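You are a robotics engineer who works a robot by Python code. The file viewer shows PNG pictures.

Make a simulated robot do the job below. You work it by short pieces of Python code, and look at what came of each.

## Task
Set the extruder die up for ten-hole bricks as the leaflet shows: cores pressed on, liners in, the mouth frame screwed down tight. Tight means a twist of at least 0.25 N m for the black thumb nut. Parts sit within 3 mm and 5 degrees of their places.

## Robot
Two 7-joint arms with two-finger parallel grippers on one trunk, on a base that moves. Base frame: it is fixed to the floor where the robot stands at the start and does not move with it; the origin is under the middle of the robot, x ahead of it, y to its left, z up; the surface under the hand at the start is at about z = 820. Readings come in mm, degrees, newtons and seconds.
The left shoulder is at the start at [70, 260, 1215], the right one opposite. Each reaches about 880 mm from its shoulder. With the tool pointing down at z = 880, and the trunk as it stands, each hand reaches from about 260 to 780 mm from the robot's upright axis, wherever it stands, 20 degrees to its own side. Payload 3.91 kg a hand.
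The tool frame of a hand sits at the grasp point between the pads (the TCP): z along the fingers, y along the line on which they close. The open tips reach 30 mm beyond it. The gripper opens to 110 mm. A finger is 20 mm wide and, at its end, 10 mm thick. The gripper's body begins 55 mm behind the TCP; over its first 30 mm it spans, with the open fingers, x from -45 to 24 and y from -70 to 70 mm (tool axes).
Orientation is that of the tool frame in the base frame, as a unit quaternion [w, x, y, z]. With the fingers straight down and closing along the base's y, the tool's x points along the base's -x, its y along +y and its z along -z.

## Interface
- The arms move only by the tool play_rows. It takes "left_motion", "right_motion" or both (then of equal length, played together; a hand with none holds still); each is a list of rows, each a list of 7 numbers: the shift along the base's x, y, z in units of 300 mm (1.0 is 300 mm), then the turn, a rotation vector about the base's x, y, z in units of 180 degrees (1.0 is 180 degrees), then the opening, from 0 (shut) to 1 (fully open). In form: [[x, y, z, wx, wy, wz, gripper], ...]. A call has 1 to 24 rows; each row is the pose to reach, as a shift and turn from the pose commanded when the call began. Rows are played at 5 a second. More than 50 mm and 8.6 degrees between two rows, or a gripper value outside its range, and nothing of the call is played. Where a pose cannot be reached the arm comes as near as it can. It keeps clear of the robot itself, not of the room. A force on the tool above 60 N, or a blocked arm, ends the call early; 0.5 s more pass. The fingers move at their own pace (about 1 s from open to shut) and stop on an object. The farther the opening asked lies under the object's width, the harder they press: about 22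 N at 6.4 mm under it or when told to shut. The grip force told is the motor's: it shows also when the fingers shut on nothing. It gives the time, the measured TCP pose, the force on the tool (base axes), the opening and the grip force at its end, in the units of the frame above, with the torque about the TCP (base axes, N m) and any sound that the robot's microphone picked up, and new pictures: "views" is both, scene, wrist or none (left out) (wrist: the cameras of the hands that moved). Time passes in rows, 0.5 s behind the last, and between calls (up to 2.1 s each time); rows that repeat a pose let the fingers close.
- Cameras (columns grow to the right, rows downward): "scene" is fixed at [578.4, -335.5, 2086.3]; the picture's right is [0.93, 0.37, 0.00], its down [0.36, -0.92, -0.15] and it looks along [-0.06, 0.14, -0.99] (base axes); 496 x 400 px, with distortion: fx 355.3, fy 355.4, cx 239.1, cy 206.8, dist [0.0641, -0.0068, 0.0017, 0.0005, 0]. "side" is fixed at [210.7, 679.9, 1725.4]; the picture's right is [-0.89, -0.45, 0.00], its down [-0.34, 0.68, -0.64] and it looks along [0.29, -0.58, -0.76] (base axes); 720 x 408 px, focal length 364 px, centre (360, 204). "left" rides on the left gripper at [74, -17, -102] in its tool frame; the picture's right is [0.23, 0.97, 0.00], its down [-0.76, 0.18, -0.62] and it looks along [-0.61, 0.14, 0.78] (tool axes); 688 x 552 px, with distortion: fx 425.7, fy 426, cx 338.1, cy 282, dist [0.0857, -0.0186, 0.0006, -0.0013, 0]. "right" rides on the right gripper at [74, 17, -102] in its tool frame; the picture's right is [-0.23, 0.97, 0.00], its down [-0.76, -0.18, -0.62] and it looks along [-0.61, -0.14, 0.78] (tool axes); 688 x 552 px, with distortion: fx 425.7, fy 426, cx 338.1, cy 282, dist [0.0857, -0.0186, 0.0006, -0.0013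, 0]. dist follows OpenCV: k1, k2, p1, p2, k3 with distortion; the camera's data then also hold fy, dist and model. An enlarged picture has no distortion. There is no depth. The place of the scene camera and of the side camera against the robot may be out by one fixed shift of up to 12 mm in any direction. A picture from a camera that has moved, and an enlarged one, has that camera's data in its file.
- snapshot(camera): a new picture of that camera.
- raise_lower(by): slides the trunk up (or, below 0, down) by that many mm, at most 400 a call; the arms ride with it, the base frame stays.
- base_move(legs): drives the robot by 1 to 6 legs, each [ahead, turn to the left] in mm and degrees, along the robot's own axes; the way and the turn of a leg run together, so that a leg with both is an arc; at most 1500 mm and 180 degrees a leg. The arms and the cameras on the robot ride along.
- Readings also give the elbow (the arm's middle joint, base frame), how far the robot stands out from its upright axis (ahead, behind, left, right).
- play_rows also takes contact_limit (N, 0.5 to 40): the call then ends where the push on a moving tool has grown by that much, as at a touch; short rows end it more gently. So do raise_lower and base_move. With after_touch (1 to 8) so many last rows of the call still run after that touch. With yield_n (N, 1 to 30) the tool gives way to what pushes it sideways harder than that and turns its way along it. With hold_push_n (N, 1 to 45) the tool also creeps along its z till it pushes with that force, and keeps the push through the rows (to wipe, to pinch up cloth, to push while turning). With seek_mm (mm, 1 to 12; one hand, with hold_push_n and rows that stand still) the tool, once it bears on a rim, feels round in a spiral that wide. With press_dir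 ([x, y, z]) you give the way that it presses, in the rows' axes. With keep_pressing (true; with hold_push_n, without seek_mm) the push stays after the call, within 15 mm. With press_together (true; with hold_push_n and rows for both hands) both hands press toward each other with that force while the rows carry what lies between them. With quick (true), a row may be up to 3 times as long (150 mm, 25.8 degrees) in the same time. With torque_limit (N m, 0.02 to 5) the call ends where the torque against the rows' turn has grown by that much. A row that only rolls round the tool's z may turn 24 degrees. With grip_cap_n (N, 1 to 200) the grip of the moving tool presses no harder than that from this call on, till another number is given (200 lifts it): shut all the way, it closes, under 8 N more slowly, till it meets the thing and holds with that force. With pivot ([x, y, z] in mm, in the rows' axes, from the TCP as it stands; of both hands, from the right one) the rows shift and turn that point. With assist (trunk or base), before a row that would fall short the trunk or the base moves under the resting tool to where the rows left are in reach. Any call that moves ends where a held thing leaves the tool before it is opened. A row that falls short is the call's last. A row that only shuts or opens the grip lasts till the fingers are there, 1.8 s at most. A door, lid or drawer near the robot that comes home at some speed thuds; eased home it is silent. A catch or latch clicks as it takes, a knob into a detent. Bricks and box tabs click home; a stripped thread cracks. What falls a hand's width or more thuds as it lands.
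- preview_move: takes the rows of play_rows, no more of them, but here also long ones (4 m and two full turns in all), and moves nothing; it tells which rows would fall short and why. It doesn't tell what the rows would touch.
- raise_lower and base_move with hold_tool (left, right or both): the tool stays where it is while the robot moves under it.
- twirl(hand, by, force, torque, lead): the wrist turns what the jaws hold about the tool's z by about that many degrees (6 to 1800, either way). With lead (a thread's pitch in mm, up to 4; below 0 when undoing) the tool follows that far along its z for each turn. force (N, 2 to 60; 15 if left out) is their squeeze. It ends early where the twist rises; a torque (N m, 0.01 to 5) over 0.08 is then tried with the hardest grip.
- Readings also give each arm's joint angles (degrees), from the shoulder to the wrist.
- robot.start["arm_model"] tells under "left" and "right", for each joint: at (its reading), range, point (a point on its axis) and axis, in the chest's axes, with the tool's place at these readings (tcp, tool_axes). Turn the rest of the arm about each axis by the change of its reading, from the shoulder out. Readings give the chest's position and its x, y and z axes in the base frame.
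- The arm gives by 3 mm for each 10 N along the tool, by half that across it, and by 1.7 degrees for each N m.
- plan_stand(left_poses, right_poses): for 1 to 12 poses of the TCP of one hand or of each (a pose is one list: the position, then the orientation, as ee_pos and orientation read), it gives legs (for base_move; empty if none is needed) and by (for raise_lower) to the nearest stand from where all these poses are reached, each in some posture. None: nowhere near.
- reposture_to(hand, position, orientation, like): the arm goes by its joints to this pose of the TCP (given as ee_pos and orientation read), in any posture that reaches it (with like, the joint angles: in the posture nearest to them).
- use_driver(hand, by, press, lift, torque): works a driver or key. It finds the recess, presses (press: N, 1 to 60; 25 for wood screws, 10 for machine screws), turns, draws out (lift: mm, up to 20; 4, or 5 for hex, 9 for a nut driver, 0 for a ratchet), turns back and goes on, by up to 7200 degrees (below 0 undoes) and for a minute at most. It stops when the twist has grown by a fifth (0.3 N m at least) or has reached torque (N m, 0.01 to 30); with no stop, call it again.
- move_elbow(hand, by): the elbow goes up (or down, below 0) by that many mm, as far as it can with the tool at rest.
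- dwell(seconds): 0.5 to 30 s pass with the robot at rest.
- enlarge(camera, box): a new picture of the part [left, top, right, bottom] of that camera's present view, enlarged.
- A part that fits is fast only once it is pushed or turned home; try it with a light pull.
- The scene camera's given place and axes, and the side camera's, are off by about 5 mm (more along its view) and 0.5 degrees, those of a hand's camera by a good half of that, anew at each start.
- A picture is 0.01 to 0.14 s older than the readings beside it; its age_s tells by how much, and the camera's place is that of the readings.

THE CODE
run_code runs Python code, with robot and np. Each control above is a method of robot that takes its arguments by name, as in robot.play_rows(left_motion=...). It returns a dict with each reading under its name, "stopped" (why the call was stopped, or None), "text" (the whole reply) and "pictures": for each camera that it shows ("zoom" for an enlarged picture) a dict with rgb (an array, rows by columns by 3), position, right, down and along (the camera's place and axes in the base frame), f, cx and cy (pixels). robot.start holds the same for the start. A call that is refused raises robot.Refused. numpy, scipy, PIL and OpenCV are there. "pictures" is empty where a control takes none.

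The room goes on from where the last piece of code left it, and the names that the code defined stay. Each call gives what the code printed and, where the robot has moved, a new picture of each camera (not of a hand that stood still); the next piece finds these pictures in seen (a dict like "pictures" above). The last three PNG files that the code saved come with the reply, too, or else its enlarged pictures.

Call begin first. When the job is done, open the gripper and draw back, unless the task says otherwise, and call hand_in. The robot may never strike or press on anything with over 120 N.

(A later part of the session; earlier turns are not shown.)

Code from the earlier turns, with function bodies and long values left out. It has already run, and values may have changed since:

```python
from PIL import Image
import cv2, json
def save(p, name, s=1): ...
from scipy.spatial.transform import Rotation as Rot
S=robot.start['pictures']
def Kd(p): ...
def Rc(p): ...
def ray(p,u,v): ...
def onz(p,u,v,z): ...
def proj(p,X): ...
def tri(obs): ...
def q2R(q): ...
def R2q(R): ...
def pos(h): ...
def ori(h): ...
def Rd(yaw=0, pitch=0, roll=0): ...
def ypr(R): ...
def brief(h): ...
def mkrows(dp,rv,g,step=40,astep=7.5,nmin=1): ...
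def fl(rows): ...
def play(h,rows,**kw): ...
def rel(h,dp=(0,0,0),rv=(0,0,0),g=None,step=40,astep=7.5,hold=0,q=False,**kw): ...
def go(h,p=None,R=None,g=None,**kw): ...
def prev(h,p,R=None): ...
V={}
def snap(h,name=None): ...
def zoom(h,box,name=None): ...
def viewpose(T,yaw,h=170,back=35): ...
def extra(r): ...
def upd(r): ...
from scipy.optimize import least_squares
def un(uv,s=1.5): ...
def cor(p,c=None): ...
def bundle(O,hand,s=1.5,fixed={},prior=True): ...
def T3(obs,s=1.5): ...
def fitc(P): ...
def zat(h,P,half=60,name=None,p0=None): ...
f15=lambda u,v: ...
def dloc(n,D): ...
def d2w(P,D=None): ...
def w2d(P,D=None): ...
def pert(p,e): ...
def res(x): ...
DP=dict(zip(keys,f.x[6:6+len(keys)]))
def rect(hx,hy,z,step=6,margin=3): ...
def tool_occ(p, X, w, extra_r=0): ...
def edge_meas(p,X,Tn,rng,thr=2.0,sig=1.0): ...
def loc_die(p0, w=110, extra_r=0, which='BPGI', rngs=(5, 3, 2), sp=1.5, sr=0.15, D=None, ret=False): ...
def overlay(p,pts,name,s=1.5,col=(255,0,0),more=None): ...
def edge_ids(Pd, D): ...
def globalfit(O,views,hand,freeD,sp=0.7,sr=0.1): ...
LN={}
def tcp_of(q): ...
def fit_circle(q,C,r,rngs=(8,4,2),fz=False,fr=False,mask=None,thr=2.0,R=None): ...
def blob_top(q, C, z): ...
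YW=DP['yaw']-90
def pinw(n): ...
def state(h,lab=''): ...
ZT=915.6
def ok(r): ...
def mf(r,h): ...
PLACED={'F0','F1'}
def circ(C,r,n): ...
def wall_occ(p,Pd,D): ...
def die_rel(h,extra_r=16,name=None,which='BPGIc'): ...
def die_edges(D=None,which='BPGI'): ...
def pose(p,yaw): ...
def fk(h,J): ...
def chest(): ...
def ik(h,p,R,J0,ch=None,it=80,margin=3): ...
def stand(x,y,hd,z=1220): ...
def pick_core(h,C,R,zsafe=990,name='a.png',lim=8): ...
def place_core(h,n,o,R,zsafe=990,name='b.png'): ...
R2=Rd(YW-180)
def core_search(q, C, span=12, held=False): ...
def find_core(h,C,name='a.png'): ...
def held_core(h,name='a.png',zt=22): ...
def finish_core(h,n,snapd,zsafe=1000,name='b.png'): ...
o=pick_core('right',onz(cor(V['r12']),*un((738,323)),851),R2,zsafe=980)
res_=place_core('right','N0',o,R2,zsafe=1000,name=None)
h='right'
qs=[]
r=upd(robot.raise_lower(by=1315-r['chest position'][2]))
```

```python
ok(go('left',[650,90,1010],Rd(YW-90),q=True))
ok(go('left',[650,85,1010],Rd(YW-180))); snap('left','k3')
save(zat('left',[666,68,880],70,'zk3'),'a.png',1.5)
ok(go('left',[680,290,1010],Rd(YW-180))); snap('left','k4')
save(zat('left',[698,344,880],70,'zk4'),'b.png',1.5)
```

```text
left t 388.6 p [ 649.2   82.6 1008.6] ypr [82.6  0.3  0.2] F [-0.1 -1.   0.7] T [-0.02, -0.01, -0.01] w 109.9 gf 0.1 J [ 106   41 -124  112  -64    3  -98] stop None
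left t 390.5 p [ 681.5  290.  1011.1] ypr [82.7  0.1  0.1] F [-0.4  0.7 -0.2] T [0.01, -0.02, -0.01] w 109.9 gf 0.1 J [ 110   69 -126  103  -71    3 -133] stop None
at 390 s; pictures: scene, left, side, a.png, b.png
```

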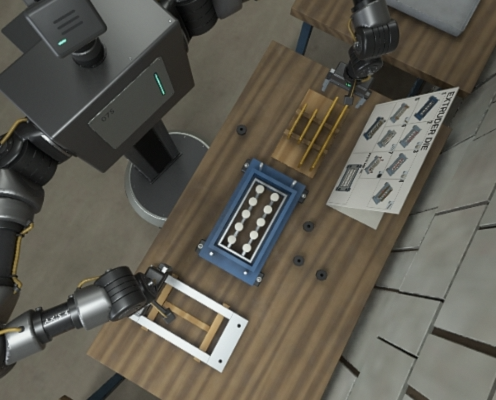

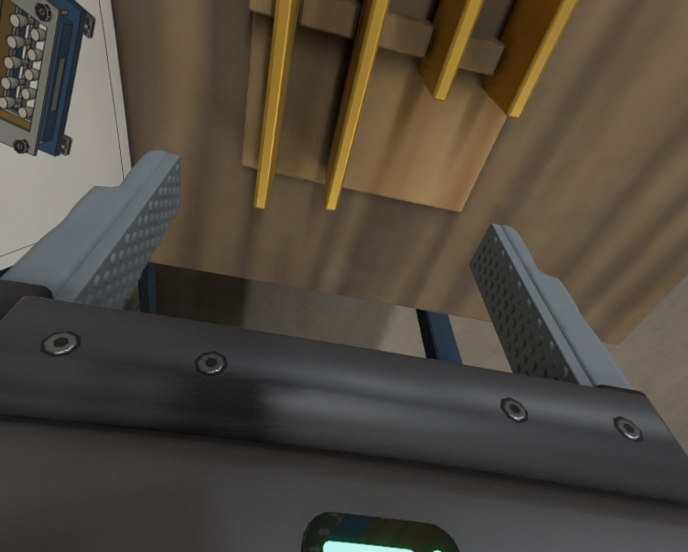

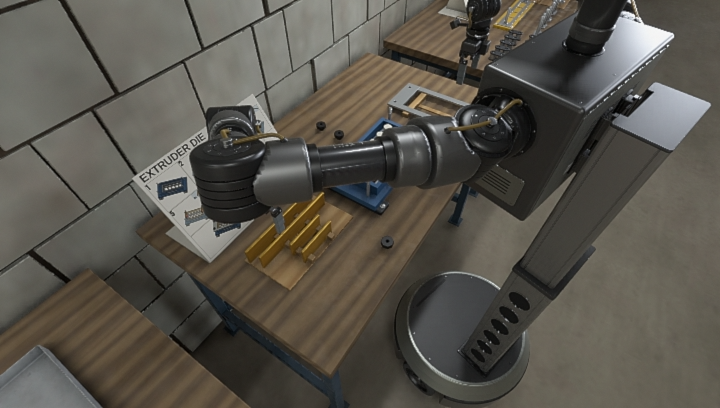

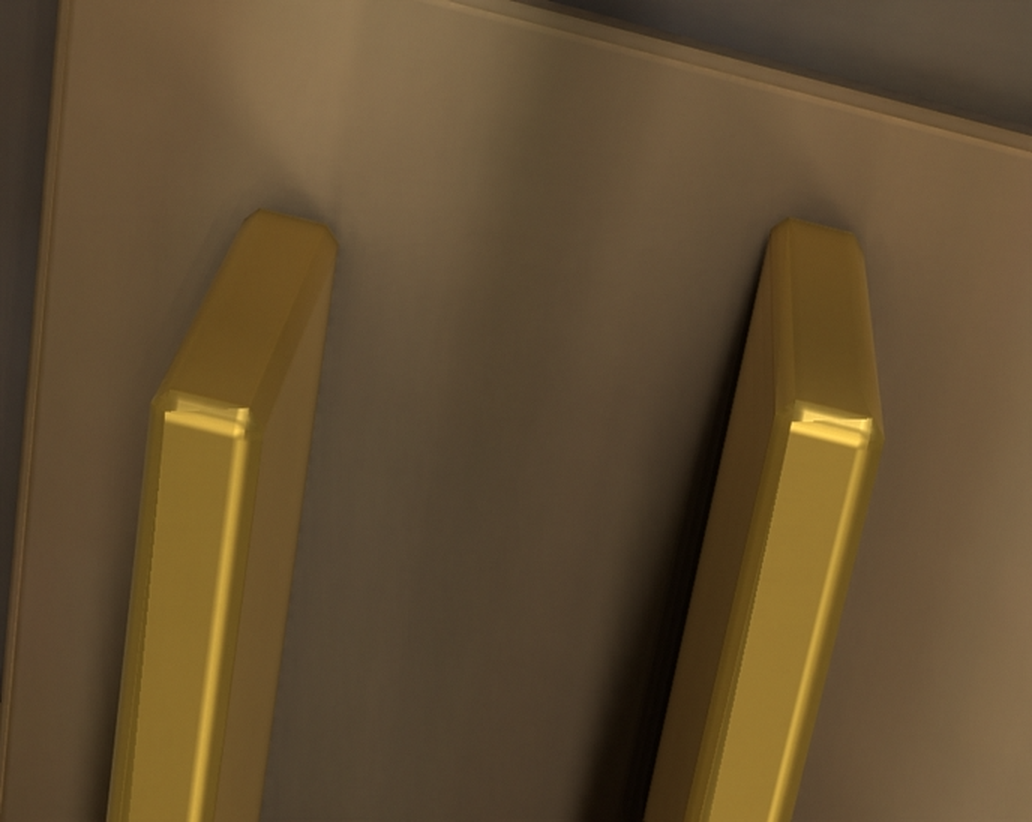

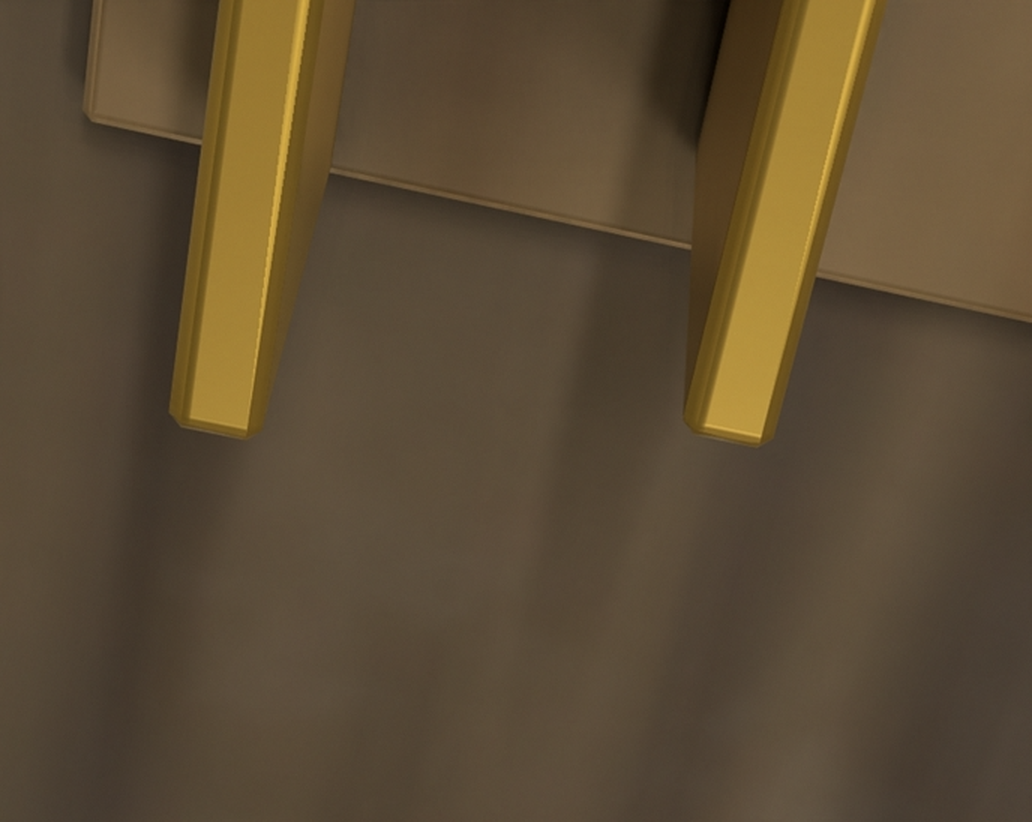

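```python
LN['l1l']=T3(dict(zk1=(281,397),zk4=(735,436)))
LN['l2l']=T3(dict(zk1=(896,401),zk4=(218,426)))
LN['l1r']=T3(dict(zk2=(274,384),zk3=(826,440)))
LN['l2r']=T3(dict(zk2=(780,393),zk3=(200,430)))
for a in ('l1','l2'):
    d=LN[a+'l']-LN[a+'r']; print(a,np.linalg.norm(d),np.degrees(np.arctan2(-d[0],d[1])),(LN[a+'l']+LN[a+'r'])/2)
p=cor(V['zk3']); z=LN['l1r'][2]
print('thick',np.linalg.norm(onz(p,*un((775,425)),z-1.3)-onz(p,*un((884,446)),z-1.3)), 'flat',np.linalg.norm(onz(p,*un((790,432)),z)-onz(p,*un((862,447)),z)))
# bottom end under the top end
for k,uv,n in [('zk3',(823,224),'l1r'),('zk1',(262,186),'l1l'),('zk3',(290,215),'l2r')]:
    print(n,[ (z_,np.round(w2d(onz(cor(V[k]),*un(uv),z_))-w2d(LN[n]),1)[:2].tolist()) for z_ in (820,825,830)])
```

```text
[680.1 343.6 881.8] [0.6 0.6]
[724.2 347.5 880.9] [0.5 0.5]
[644.2  68.3 879.3] [0.1 0.1]
[688.6  71.9 879.5] [0.2 0.2]
l1 277.59736649909337 -7.428706764656737 [662.1 205.9 880.5]
l2 277.8479369943716 -7.375597112736222 [706.4 209.7 880.2]
thick 7.951609640238059 flat 5.242743730214262
l1r [(820, [-0.9, -1.0]), (825, [-0.5, -2.1]), (830, [-0.2, -3.1])]
l1l [(820, [1.7, 0.3]), (825, [1.2, 1.3]), (830, [0.7, 2.4])]
l2r [(820, [0.1, -0.8]), (825, [-0.3, -2.0]), (830, [-0.7, -3.2])]
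at 390 s; pictures: none, as the robot has not moved
```

```python
def box_pts(C,yaw,L,T,H=0,step=4):
    # outline of a liner's top (and foot) given its top centre; yaw as the die's
    P,_=rect(T/2,L/2,0,step,0.5); P=np.vstack([P]+([P+[0,0,-H]] if H else []))
    return Rot.from_euler('z',yaw,degrees=True).apply(P)+C
M=(LN['l1l']+LN['l1r'])/2
ok(go('left',[665,230,1000],Rd(YW-90),q=True)); ok(go('left',[M[0],M[1],980],Rd(YW),g=0.24,q=True))
ok(go('left',[M[0],M[1],920],Rd(YW),step=20))
p=snap('left'); q=cor(p); print(tcp_of(q)-M)
overlay(q,box_pts(M,DP['yaw'],277.7,5.24),'a.png')
z=cor(zat('left',M+[0,0,0],90)); overlay(z,box_pts(M,DP['yaw'],277.7,5.24,step=2),'b.png',1.2)
```

```text
left t 397.3 p [663.8 206.  922. ] ypr [-97.7  -0.    0. ] F [-0.9 -0.4 -0.2] T [-0.01, 0.01, 0.03] w 25.7 gf 0.1 J [  86   59 -113  103  -64   -8   57] stop None
[ 0.8  1.3 41.6]
at 397 s; pictures: scene, left, side, a.png, b.png
```

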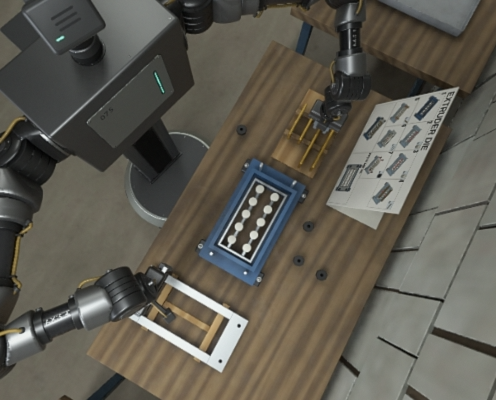

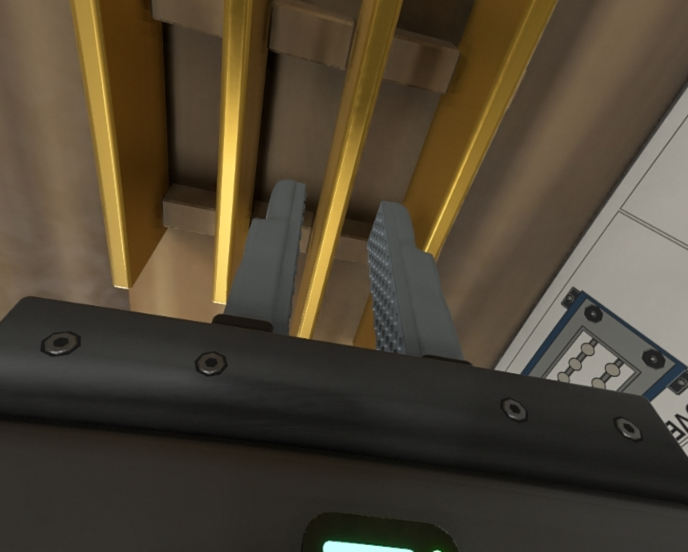

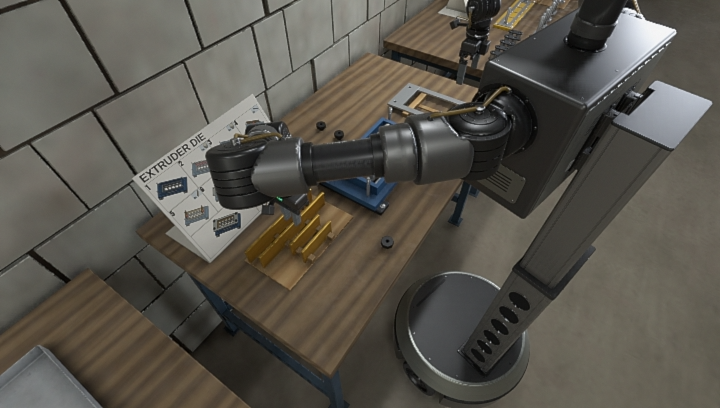

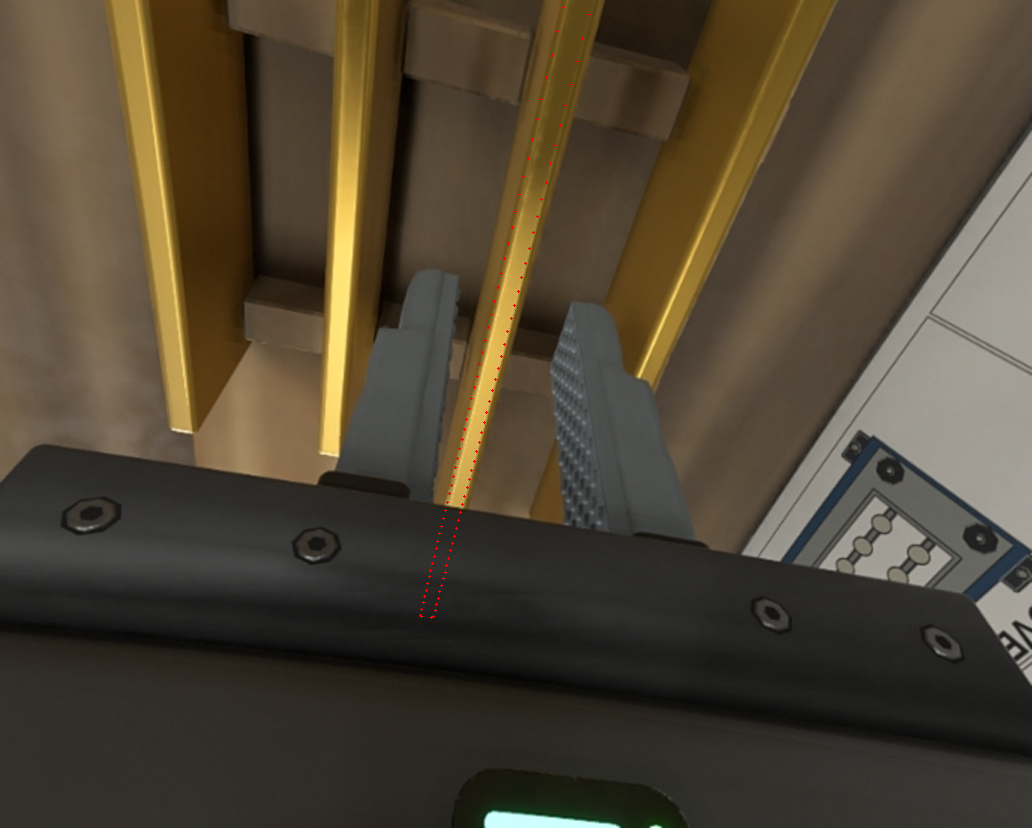

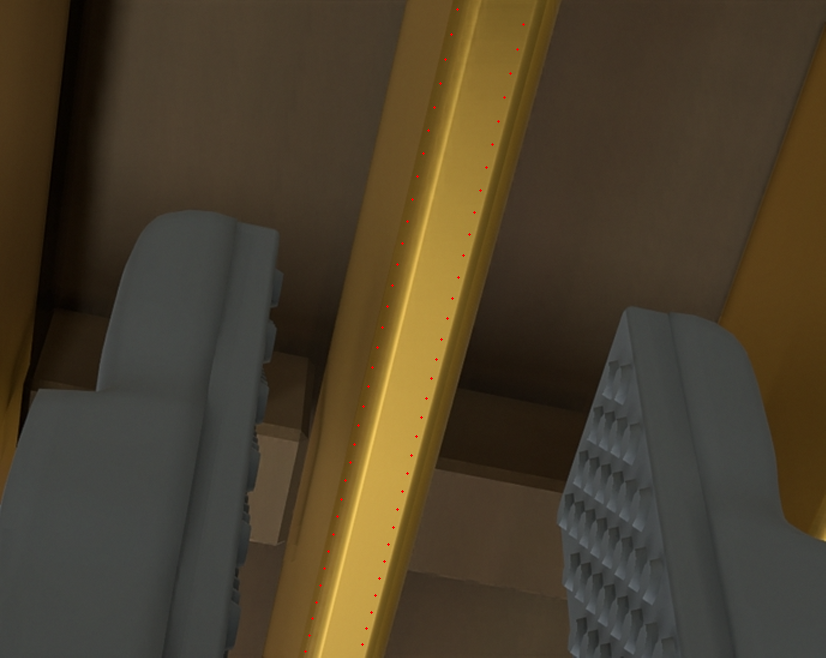

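```python
ok(rel('left',(0,-0.7,-27.3),step=10,contact_limit=6))
rel('left',g=0.0,hold=3)
q=cor(snap('left')); tg=(tcp_of(q)+pos('left'))/2; oL=ori('left').inv().apply(M-tg); print('liner top centre in tool',oL)
r=rel('left',(0,0,8),step=3,hold=3); print(mf(r,'left'))
r=rel('left',(0,0,40),step=10,hold=3); print(mf(r,'left'))
```

```text
left t 398.8 p [661.5 208.1 893.9] ypr [-97.7   0.1   0.1] F [-0.3  0.   0.4] T [-0.01, 0.01, 0.0] w 25.7 gf 0.1 J [  82   58 -114  100  -60   -9   55] stop None
left t 400.2 p [662.2 207.1 893.5] ypr [-97.5   0.1   0.1] F [1.6 0.2 0.2] T [-0.04, -0.1, 0.14] w 7.8 gf 22.1 J [  82   58 -114  100  -60   -9   55] stop None
liner top centre in tool [-0.4  0.2 13.1]
left t 401.5 p [663.7 205.8 897.4] ypr [-97.7   0.1  -0.1] F [ -0.2  -0.5 -10.9] T [0.0, 0.0, 0.01] w 7.8 gf 22.2 J [  82   58 -113  100  -61   -9   55] stop None
[  0.2   0.2 -10.2]
left t 403.8 p [660.7 205.5 942.4] ypr [-97.7   0.1  -0.1] F [ -0.1   0.  -10.5] T [0.03, -0.02, 0.0] w 7.8 gf 21.8 J [  90   59 -114  106  -66   -7   59] stop None
[-0.1 -0.1 -9.9]
at 404 s; pictures: scene, left, side
```

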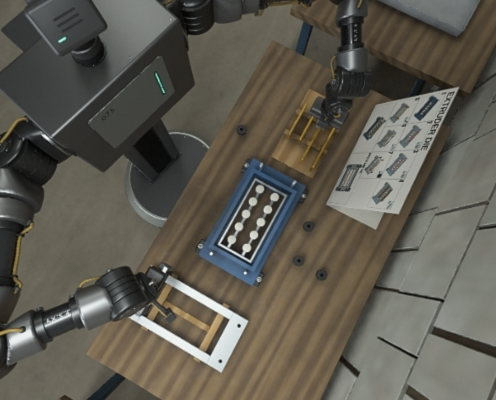

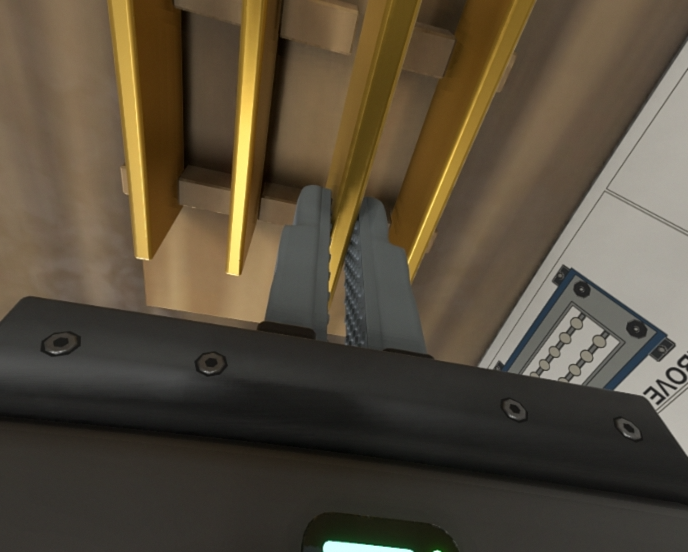

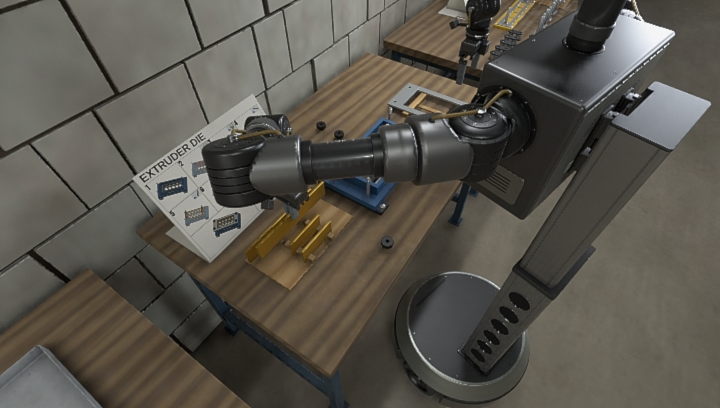

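```python
HL=57.
XG=(DP['Gx']+DP['Bx'])/2; YG=(DP['Gy']+DP['By'])/2; print(XG,YG)
ok(rel('left',(0,0,1030-pos('left')[2]),step=12,q=True))
Tt=d2w([XG,0,1030])
ok(go('left',Tt,Rd(YW),step=16))
ok(go('left',[Tt[0],Tt[1],980],Rd(YW),step=10,hold=2))
def sczoom(P,half=22,name=None,s=1.5):
    uv=proj(S['scene'],P)[0]; z=zoom('scene',[uv[0]-half*1.24,uv[1]-half,uv[0]+half*1.24,uv[1]+half])
    if name: save(z,name,s)
    return z
t,Rt,q=die_rel('left',0,'a.png')
print('liner centre in die',w2d(t+Rt.apply(oL)),ypr(Rt))
zs1=sczoom(d2w([XG,-135,900]),20,'b.png',2)
zs2=sczoom(d2w([XG,135,900]),20,'c.png',2)
```

```text
68.17060867899872 136.27512525158892
left t 412.9 p [ 628.7 -184.7 1031.3] ypr [-97.7  -0.1  -0.1] F [  0.1  -0.7 -10.2] T [0.04, 0.0, -0.04] w 7.8 gf 22.2 J [  98    3 -113   80  -69   12   91] stop None
left t 414.8 p [ 630.6 -182.7  979.5] ypr [-97.2  -0.4   0.2] F [ -0.6   0.4 -10.7] T [0.02, 0.02, -0.03] w 7.8 gf 22.1 J [  93    2 -116   77  -66    9   90] stop None
  loc [-0.64, -1.17, 1.44, 0.23, 0.0, 0.01] (221, 228, 566) tcp [ 628.1 -183.5  979.2] read [ 630.6 -182.7  979.5]
liner centre in die [ 66.9  -0.1 966.2] [-97.2  -0.6   0.2]
at 415 s; pictures: scene, left, side, a.png, b.png, c.png
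```

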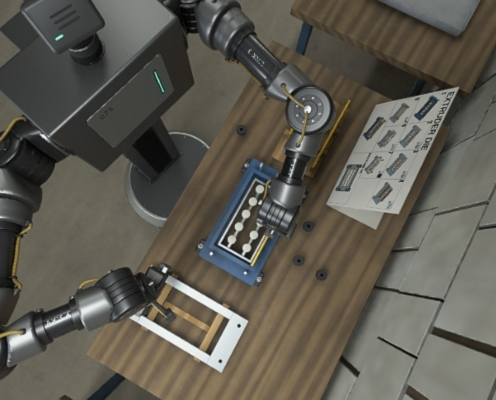

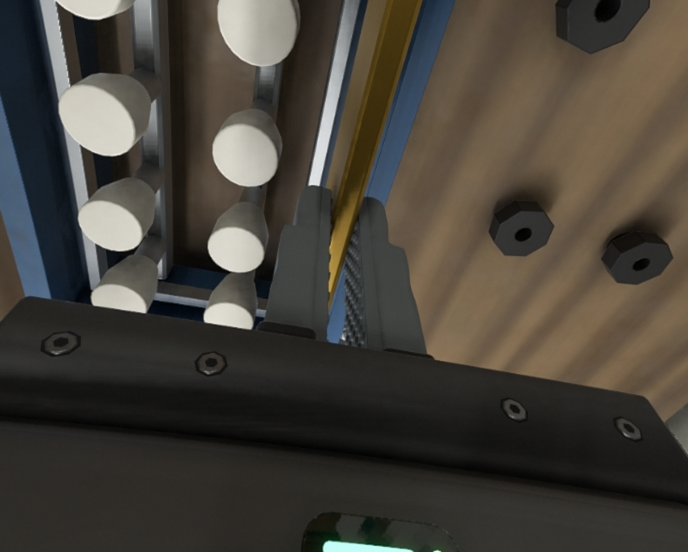

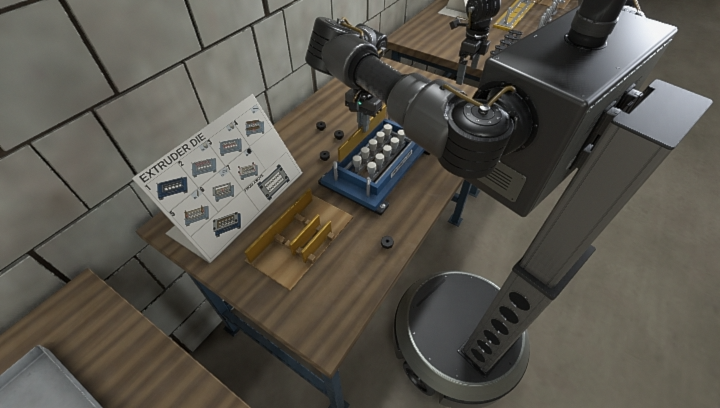

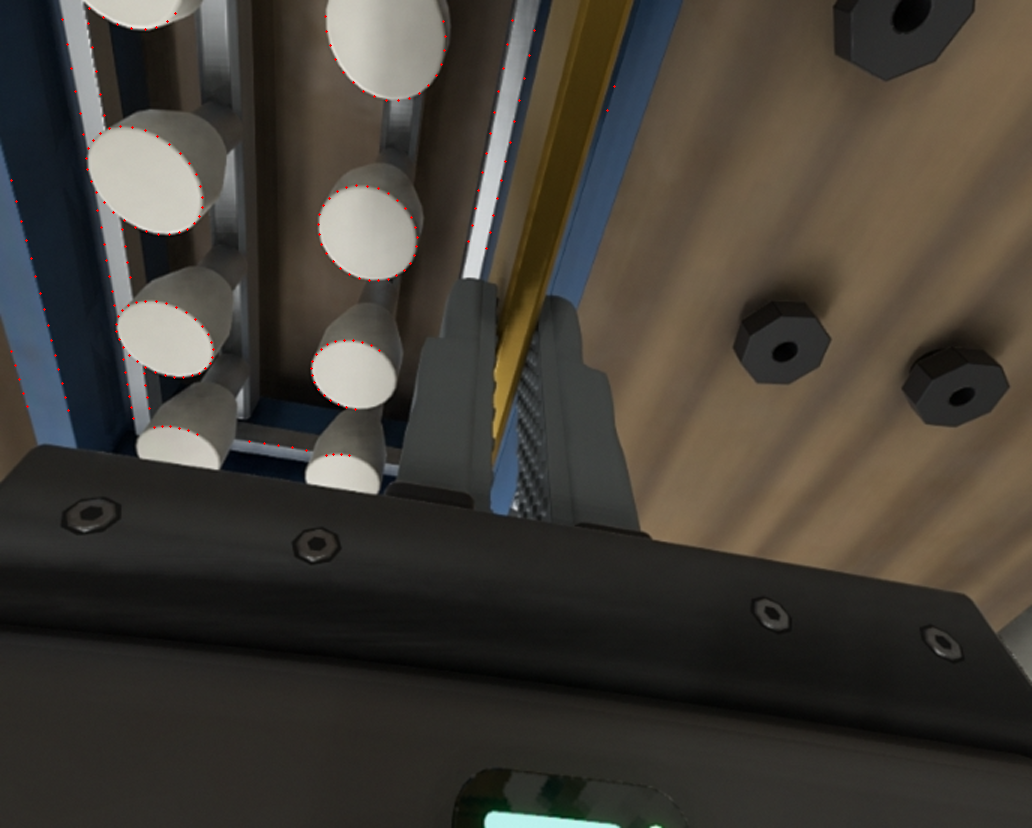

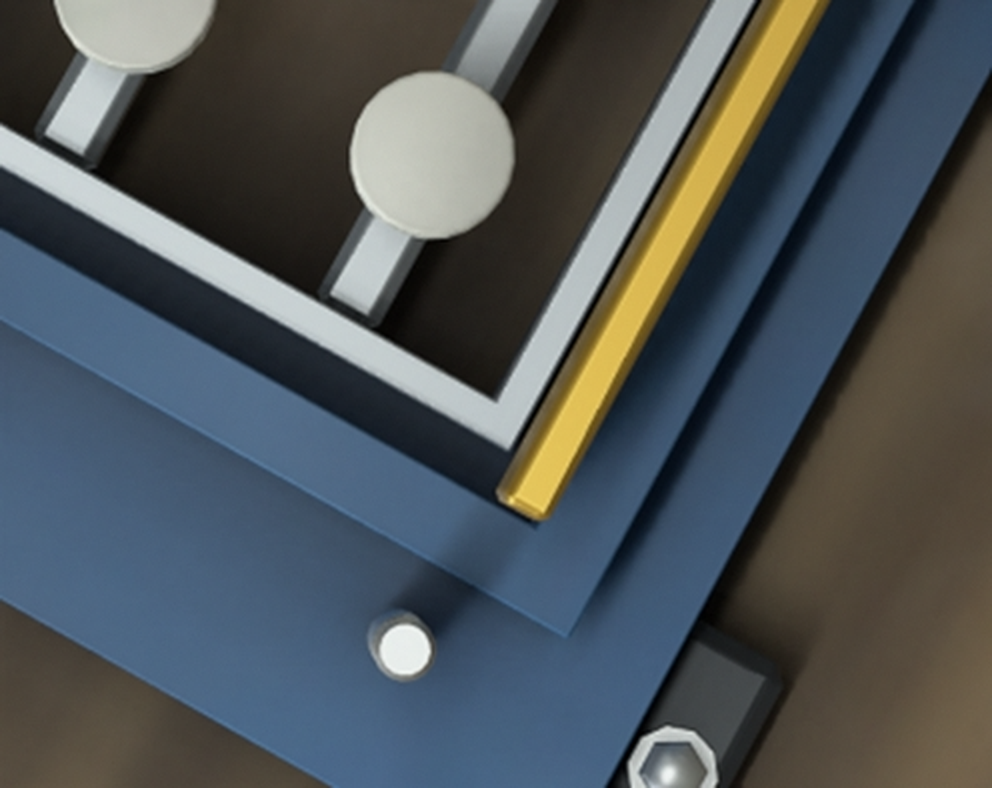

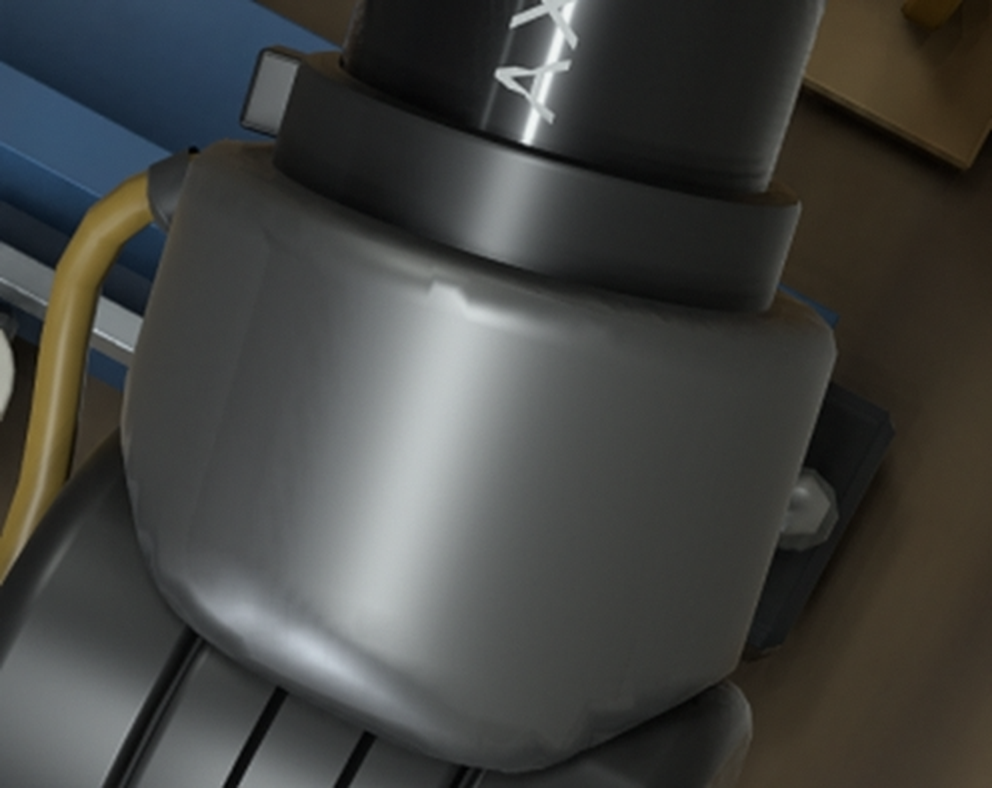

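```python
ZT=915.0
obs={'Pfr':(568,636),'Gfr':(510,449),'Ifr':(497,400),'Sfr':(404,649)}
def r_(e): 
    return np.r_[(proj(pert(zs1,e),[d2w(dloc(n,DP)) for n in obs]+[d2w([28,-96,ZT])])-np.array([un(v,2) for v in list(obs.values())+[(432,155)]])).ravel(),e[:3]/8,e[3:]/0.5]
f=least_squares(r_,np.zeros(6)); SC=f.x; print(SC,f.fun)
zw=sczoom(d2w([0,-70,900]),42)
q,e=loc_die(pert(zw,SC),which='BPGIc',rngs=(4,2,1.5),sp=6,sr=0.4); print(e,q['inl']); SC=SC+e; print(np.round(SC,2).tolist())
overlay(q,d2w(q['Pd']),'a.png',2)
def yellow(p):
    hsv=cv2.cvtColor(p['rgb'],cv2.COLOR_RGB2HSV); return (hsv[...,0]>15)&(hsv[...,0]<32)&(hsv[...,1]>125)&(hsv[...,2]>70),hsv
def back(p,uv,z):
    K,d=Kd(p); n=cv2.undistortPoints(np.array(uv,float)[:,None,:],K,d)[:,0]; w=np.c_[n,np.ones(len(n))]@Rc(p); o=np.array(p['position'])
    return o+w*((z-o[2])/w[:,2])[:,None]
def ortho(p,z,x0,x1,y0,y1,name,s=12,marks=True):
    # picture laid flat on the plane z, die axes: die y to the left, die x up
    xs=np.arange(x1,x0,-1/s); ys=np.arange(y1,y0,-1/s); X,Y=np.meshgrid(xs,ys,indexing='ij')
    uv=proj(p,d2w(np.c_[X.ravel(),Y.ravel(),np.full(X.size,z)])).reshape(*X.shape,2).astype(np.float32)
    im=cv2.remap(p['rgb'],uv[...,0],uv[...,1],cv2.INTER_CUBIC)
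    if name:
        im2=im.copy()
        if marks:
            for v in (DP['Bx'],DP['Gx']):
                for sg in(-1,1):
                    r=int((x1-sg*v)*s)
                    if 0<=r<im.shape[0]: im2[r,::4]=(255,0,0)
            for v in (DP['By'],DP['Gy']):
                for sg in(-1,1):
                    c=int((y1-sg*v)*s)
                    if 0<=c<im.shape[1]: im2[::4,c]=(255,0,0)
        Image.fromarray(im2).save(name)
    return im,xs,ys
def long_end(sx,ztop,name='b.png'):
    z=pert(sczoom(d2w([sx*XG,-118,900]),14),SC)
    im,xs,ys=ortho(z,ztop,sx*XG-16,sx*XG+16,-152,-95,name)
    m,hsv=yellow({'rgb':im}); br=m&(hsv[...,2]>0.8*np.percentile(hsv[...,2][m],90))
    cols=np.where(br.sum(0)>20)[0]; yend=ys[cols.max()]-1.35
    cs=cols[(cols<cols.max()-30)]; xc=np.array([xs[br[:,c]].mean() for c in cs]); k=np.polyfit(ys[cs],xc,1)
    print('  liner end y',round(yend,2),'(wall %.1f)'%-DP['By'],'x at end',round(np.polyval(k,-140),2),'yaw err',round(-np.degrees(k[0]),2),'bright width',round(np.median(br.sum(0)[cs])/12,1))
    return yend,np.polyval(k,-140),-np.degrees(k[0])
long_end(1,966.2)
```

```text
[-1.6  5.5  2.8  0.2  0.3 -0.2] [ 0.1 -0.1  0.1  1.8 -0.6 -1.4  0.  -0.1  0.3 -0.2 -0.2  0.7  0.4  0.3  0.6 -0.3]
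[ -2.4   7.7 -11.6  -0.4  -0.1   0.2] (502, 520, 846)
[-3.93, 13.26, -8.76, -0.19, 0.13, 0.01]
  liner end y -140.68 (wall -140.6) x at end 67.77 yaw err 0.57 bright width 4.8
at 415 s; pictures: a.png, b.png
```

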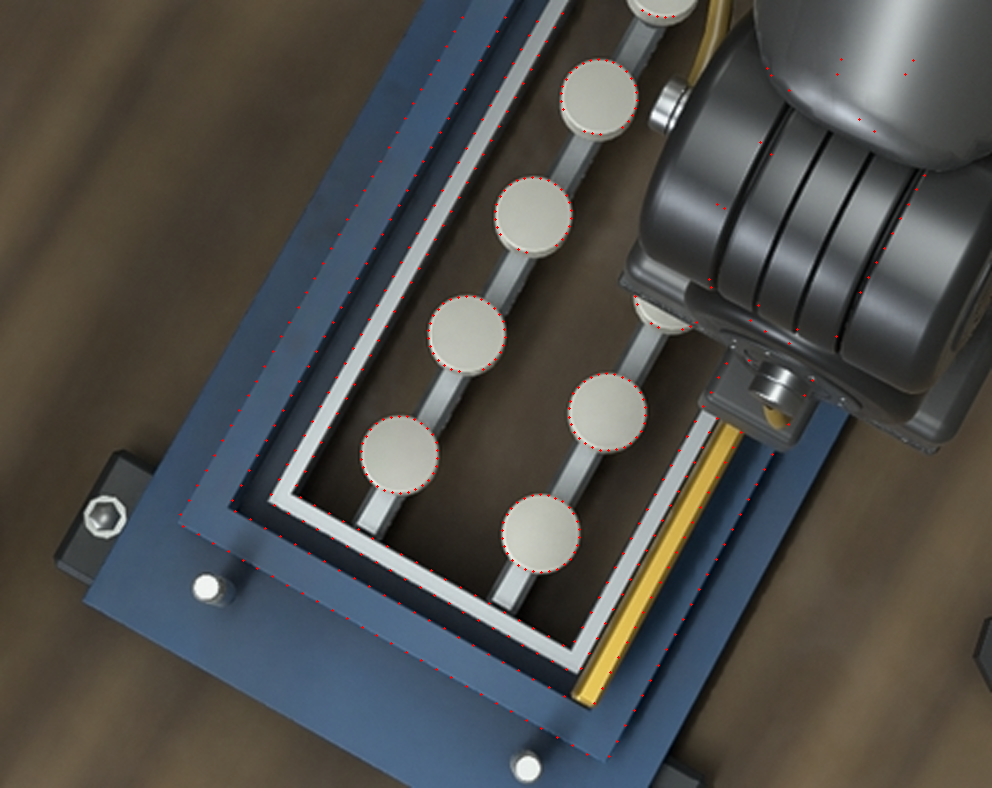

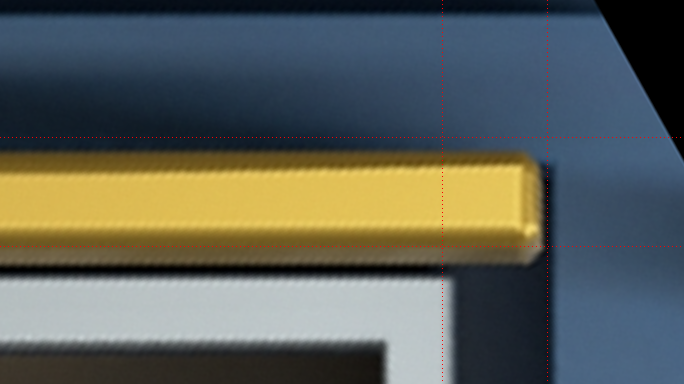

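```python
RDI=Rot.from_euler('z',DP['yaw'],degrees=True)
def long_end(sx,ztop,name='b.png'):
    z=pert(sczoom(d2w([sx*XG,-118,900]),14),SC)
    im,xs,ys=ortho(z,ztop,sx*XG-16,sx*XG+16,-152,-95,name)
    m,hsv=yellow({'rgb':im}); br=m&(hsv[...,2]>0.8*np.percentile(hsv[...,2][m],90))
    cols=np.where(m.sum(0)>30)[0]; yend=ys[cols.max()]
    cs=cols[(cols<cols.max()-30)]; cs=cs[br.sum(0)[cs]>20]; xc=np.array([xs[br[:,c]].mean() for c in cs]); k=np.polyfit(ys[cs],xc,1)
    print('  liner end y',round(yend,2),'(wall %.1f)'%-DP['By'],'x at end',round(np.polyval(k,-140),2),'yaw err',round(-np.degrees(k[0]),2),'bright width',round(np.median(br.sum(0)[cs])/12,1))
    return yend,np.polyval(k,-140),-np.degrees(k[0])
def lstate(sx,name='b.png'):
    t,Rt,q=die_rel('left',0,which='BPGIc'); c=w2d(t+Rt.apply(oL)); print('  top centre',c,'ypr',ypr(Rt),'bottom z',round(c[2]-HL,1))
    return c,Rt,long_end(sx,c[2],name)
rv=(Rd(YW,0.1,0)*ori('left').inv()).as_rotvec()
ok(rel('left',RDI.apply([-0.7,0.2,-9]),rv,step=3,hold=2))
c,Rt,le=lstate(1)
```

```text
left t 416.5 p [ 628.1 -181.8  969.9] ypr [-97.2   0.2   0. ] F [  0.    0.8 -10.8] T [0.0, -0.03, 0.0] w 7.8 gf 21.8 J [  91    2 -116   76  -65    7   89] stop None
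  loc [0.13, -2.34, -0.55, 0.15, 0.11, 0.0] (205, 219, 543) tcp [ 628.2 -183.4  969.9] read [ 628.1 -181.8  969.9]
  top centre [ 66.9  -0.2 956.9] ypr [-97.2   0.   -0.1] bottom z 899.9
  liner end y -139.92 (wall -140.6) x at end 67.34 yaw err 0.61 bright width 4.8
at 416 s; pictures: scene, left, side, b.png
```

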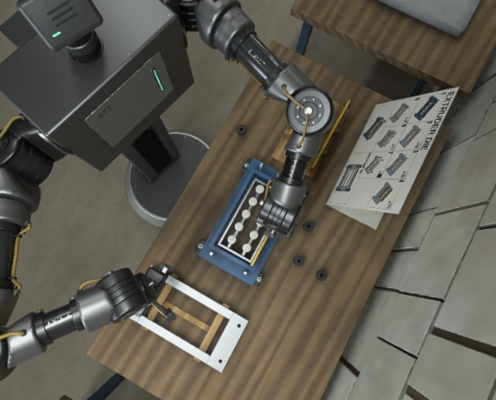

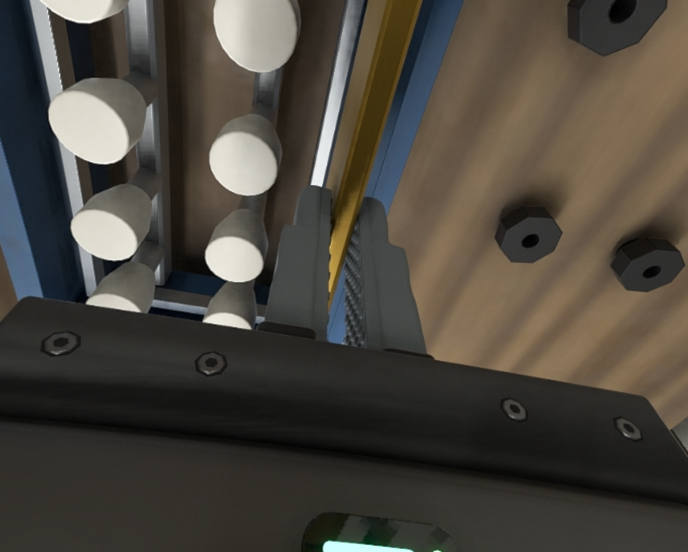

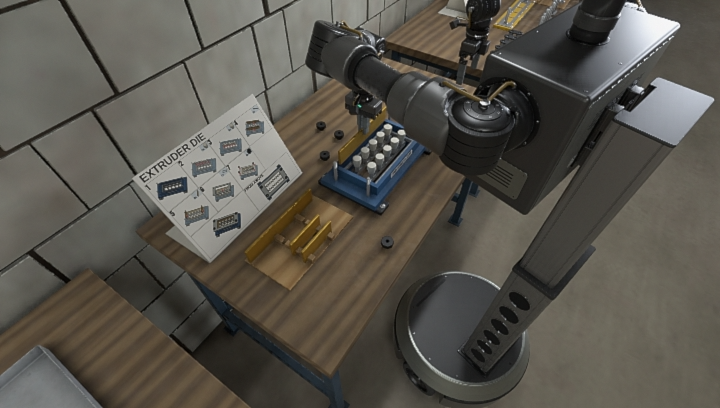

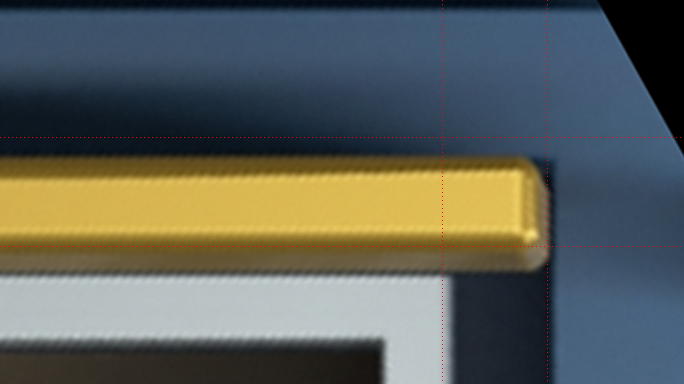

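```python
r=rel('left',RDI.apply([0,0.3,-18]),step=1.5,contact_limit=2.5)
c,Rt,le=lstate(1)
```

```text
left t 419.5 p [ 628.6 -182.4  952.5] ypr [-97.2   0.2  -0.1] F [ 0.6  0.3 -9.8] T [0.03, -0.01, 0.01] w 7.8 gf 21.7 J [  89    2 -117   74  -64    6   88] stop None
  loc [-0.18, -1.71, -0.82, 0.18, 0.14, -0.06] (184, 191, 515) tcp [ 627.9 -182.9  951.4] read [ 628.6 -182.4  952.5]
  top centre [ 66.6   0.3 938.3] ypr [-97.3   0.1  -0.2] bottom z 881.3
  liner end y -139.42 (wall -140.6) x at end 67.22 yaw err 0.56 bright width 4.8
at 419 s; pictures: scene, left, side, b.png
```

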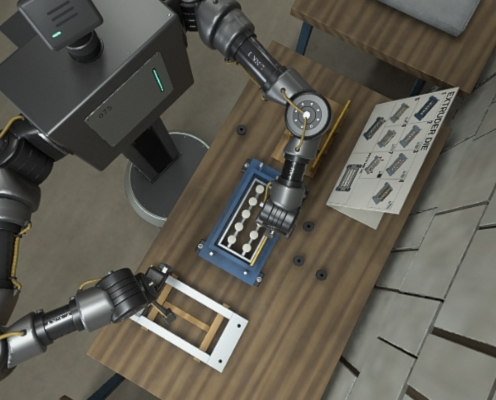

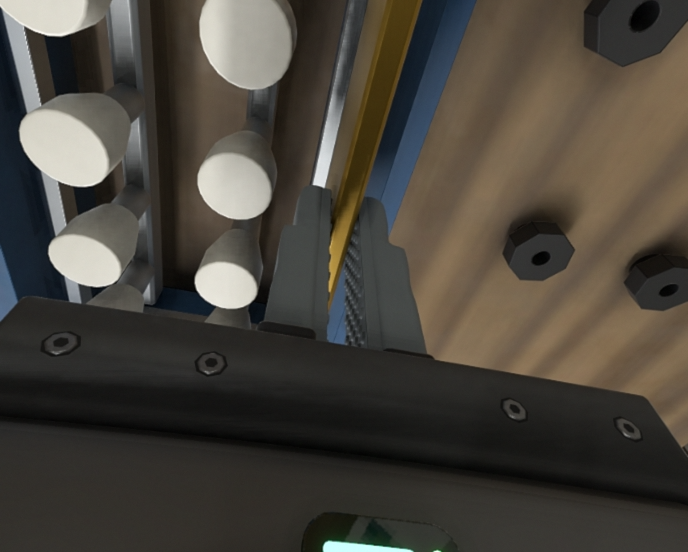

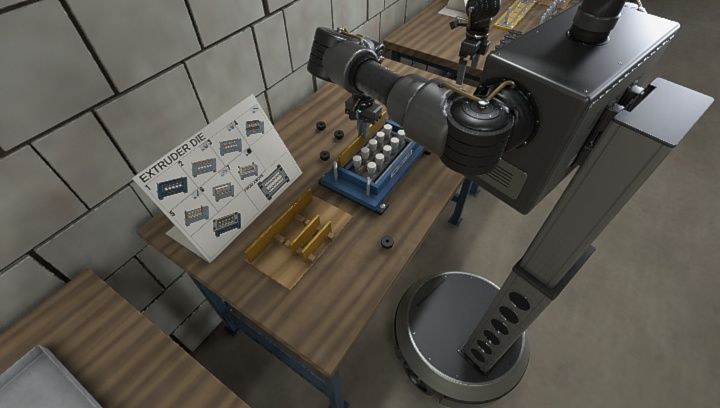

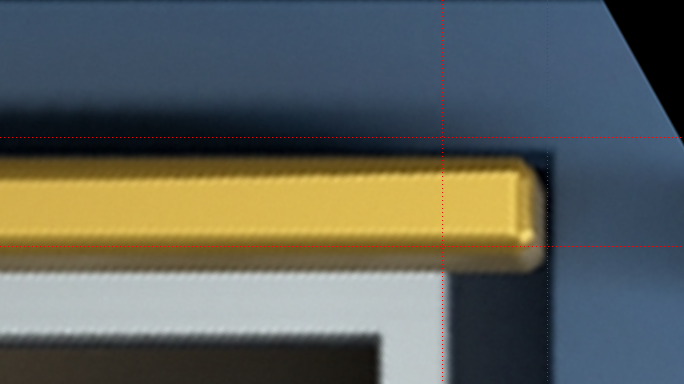

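```python
r=rel('left',RDI.apply([2.4,0,-4]),step=1.5,hold=3); print(mf(r,'left'))
c,Rt,le=lstate(1,None)
r=rel('left',(0,0,-22),step=1.5,contact_limit=4)
c,Rt,le=lstate(1)
```

```text
left t 421.7 p [ 630.3 -182.7  948. ] ypr [-97.3   0.2  -0.1] F [ -0.6   0.9 -10.1] T [0.02, 0.04, 0.05] w 7.8 gf 21.9 J [  89    2 -117   73  -64    7   87] stop None
[ -0.1   0.2 -10.2]
  loc [-1.26, -2.07, 0.38, 0.16, 0.03, -0.06] (165, 171, 499) tcp [ 630.1 -183.1  947.8] read [ 630.3 -182.7  948. ]
  top centre [ 68.8   0.4 934.8] ypr [-97.4   0.1  -0.1] bottom z 877.8
  liner end y -139.42 (wall -140.6) x at end 69.21 yaw err 0.53 bright width 4.8
left t 425.0 p [ 631.  -181.8  927.9] ypr [-97.3   0.2  -0.2] F [-2.8  0.7 -7.4] T [0.13, 0.07, -0.06] w 8.0 gf 21.7 J [  87    1 -118   70  -62    6   86] stop None
  loc [-0.28, -1.98, 0.06, 0.02, 0.05, -0.15] (102, 110, 448) tcp [ 629.7 -183.3  927.8] read [ 631.  -181.8  927.9]
  top centre [ 68.4   0.1 914.7] ypr [-97.4   0.2  -0.2] bottom z 857.7
  liner end y -139.42 (wall -140.6) x at end 69.14 yaw err 0.51 bright width 4.9
at 425 s; pictures: scene, left, side, b.png
```

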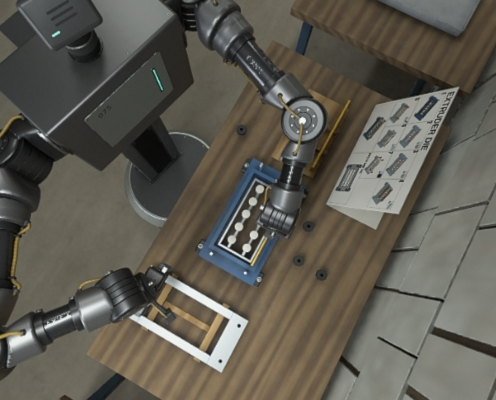

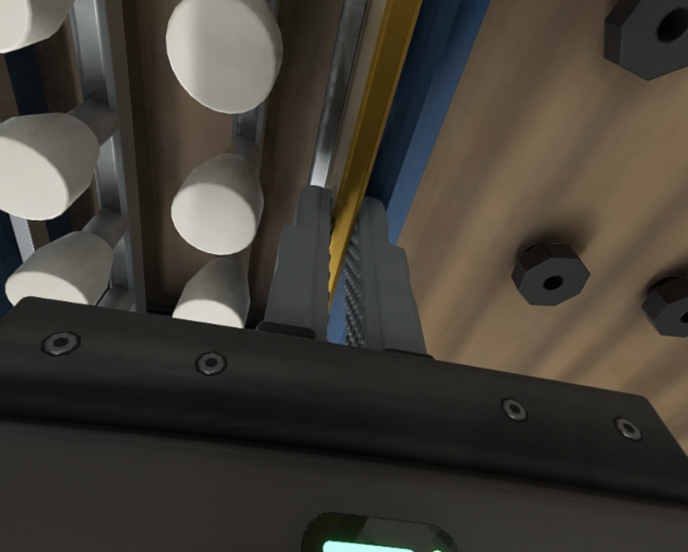

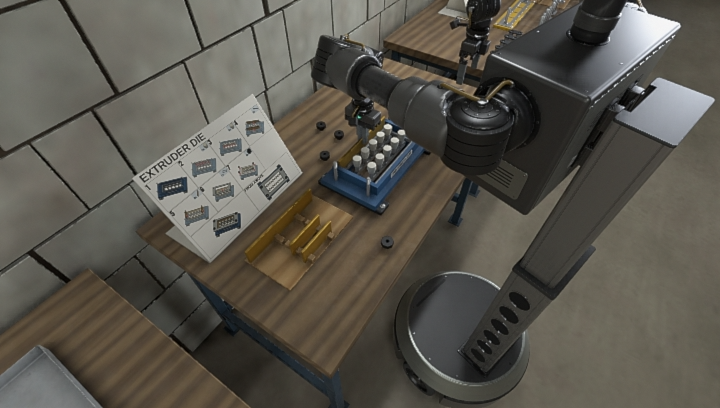

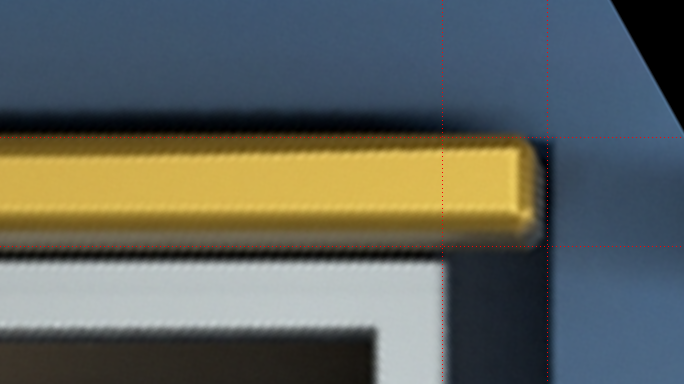

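```python
r=rel('left',RDI.apply([-0.4,0,-4]),step=1,hold=3); print(mf(r,'left'))
c,Rt,le=lstate(1,None)
rel('left',g=0.17,hold=2)
ok(rel('left',(0,0,75),step=20))
save(snap('left'),'a.png')
M=(LN['l2l']+LN['l2r'])/2
ok(go('left',[M[0],M[1],990],Rd(YW),g=0.24,q=True))
ok(go('left',[M[0],M[1],920],Rd(YW),step=20))
q=cor(snap('left')); print(tcp_of(q)-M)
z=cor(zat('left',M+[0,0,0],90)); overlay(z,box_pts(M,DP['yaw'],277.7,5.24,step=2),'b.png',1.2)
```

```text
left t 426.7 p [ 630.6 -181.9  927.6] ypr [-97.3   0.1   0.1] F [0.9 3.3 3. ] T [0.12, -0.07, -0.02] w 7.9 gf 21.6 J [  87    1 -118   70  -62    6   86] stop None
[1.6 1.6 2.8]
  loc [0.02, -1.19, -0.29, -0.06, 0.02, -0.04] (92, 101, 440) tcp [ 629.3 -183.2  927.4] read [ 630.6 -181.9  927.6]
  top centre [ 68.1   0.2 914.3] ypr [-97.3   0.1   0.1] bottom z 857.3
  liner end y -139.5 (wall -140.6) x at end 68.85 yaw err 0.51 bright width 4.8
left t 429.4 p [ 630.2 -181.5  926.2] ypr [-97.3  -0.    0. ] F [ 0.3  0.3 -1.3] T [-0.04, 0.0, 0.0] w 19.0 gf 0.0 J [  87    1 -118   70  -62    6   86] stop None
left t 430.7 p [ 630.8 -180.8  996.7] ypr [-97.2   0.4  -0.2] F [0.  0.3 0.7] T [-0.01, 0.02, 0.0] w 19.0 gf 0.2 J [  93    4 -113   77  -68    8   89] stop None
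left t 434.8 p [706.8 209.6 919.4] ypr [-97.4  -0.    0. ] F [-0.2  0.   0.2] T [-0.03, -0.01, 0.01] w 26.8 gf 0.1 J [  91   53 -125   92  -56   -1   52] stop None
[-0.8 -0.3 39.2]
at 435 s; pictures: scene, left, side, a.png, b.png
```

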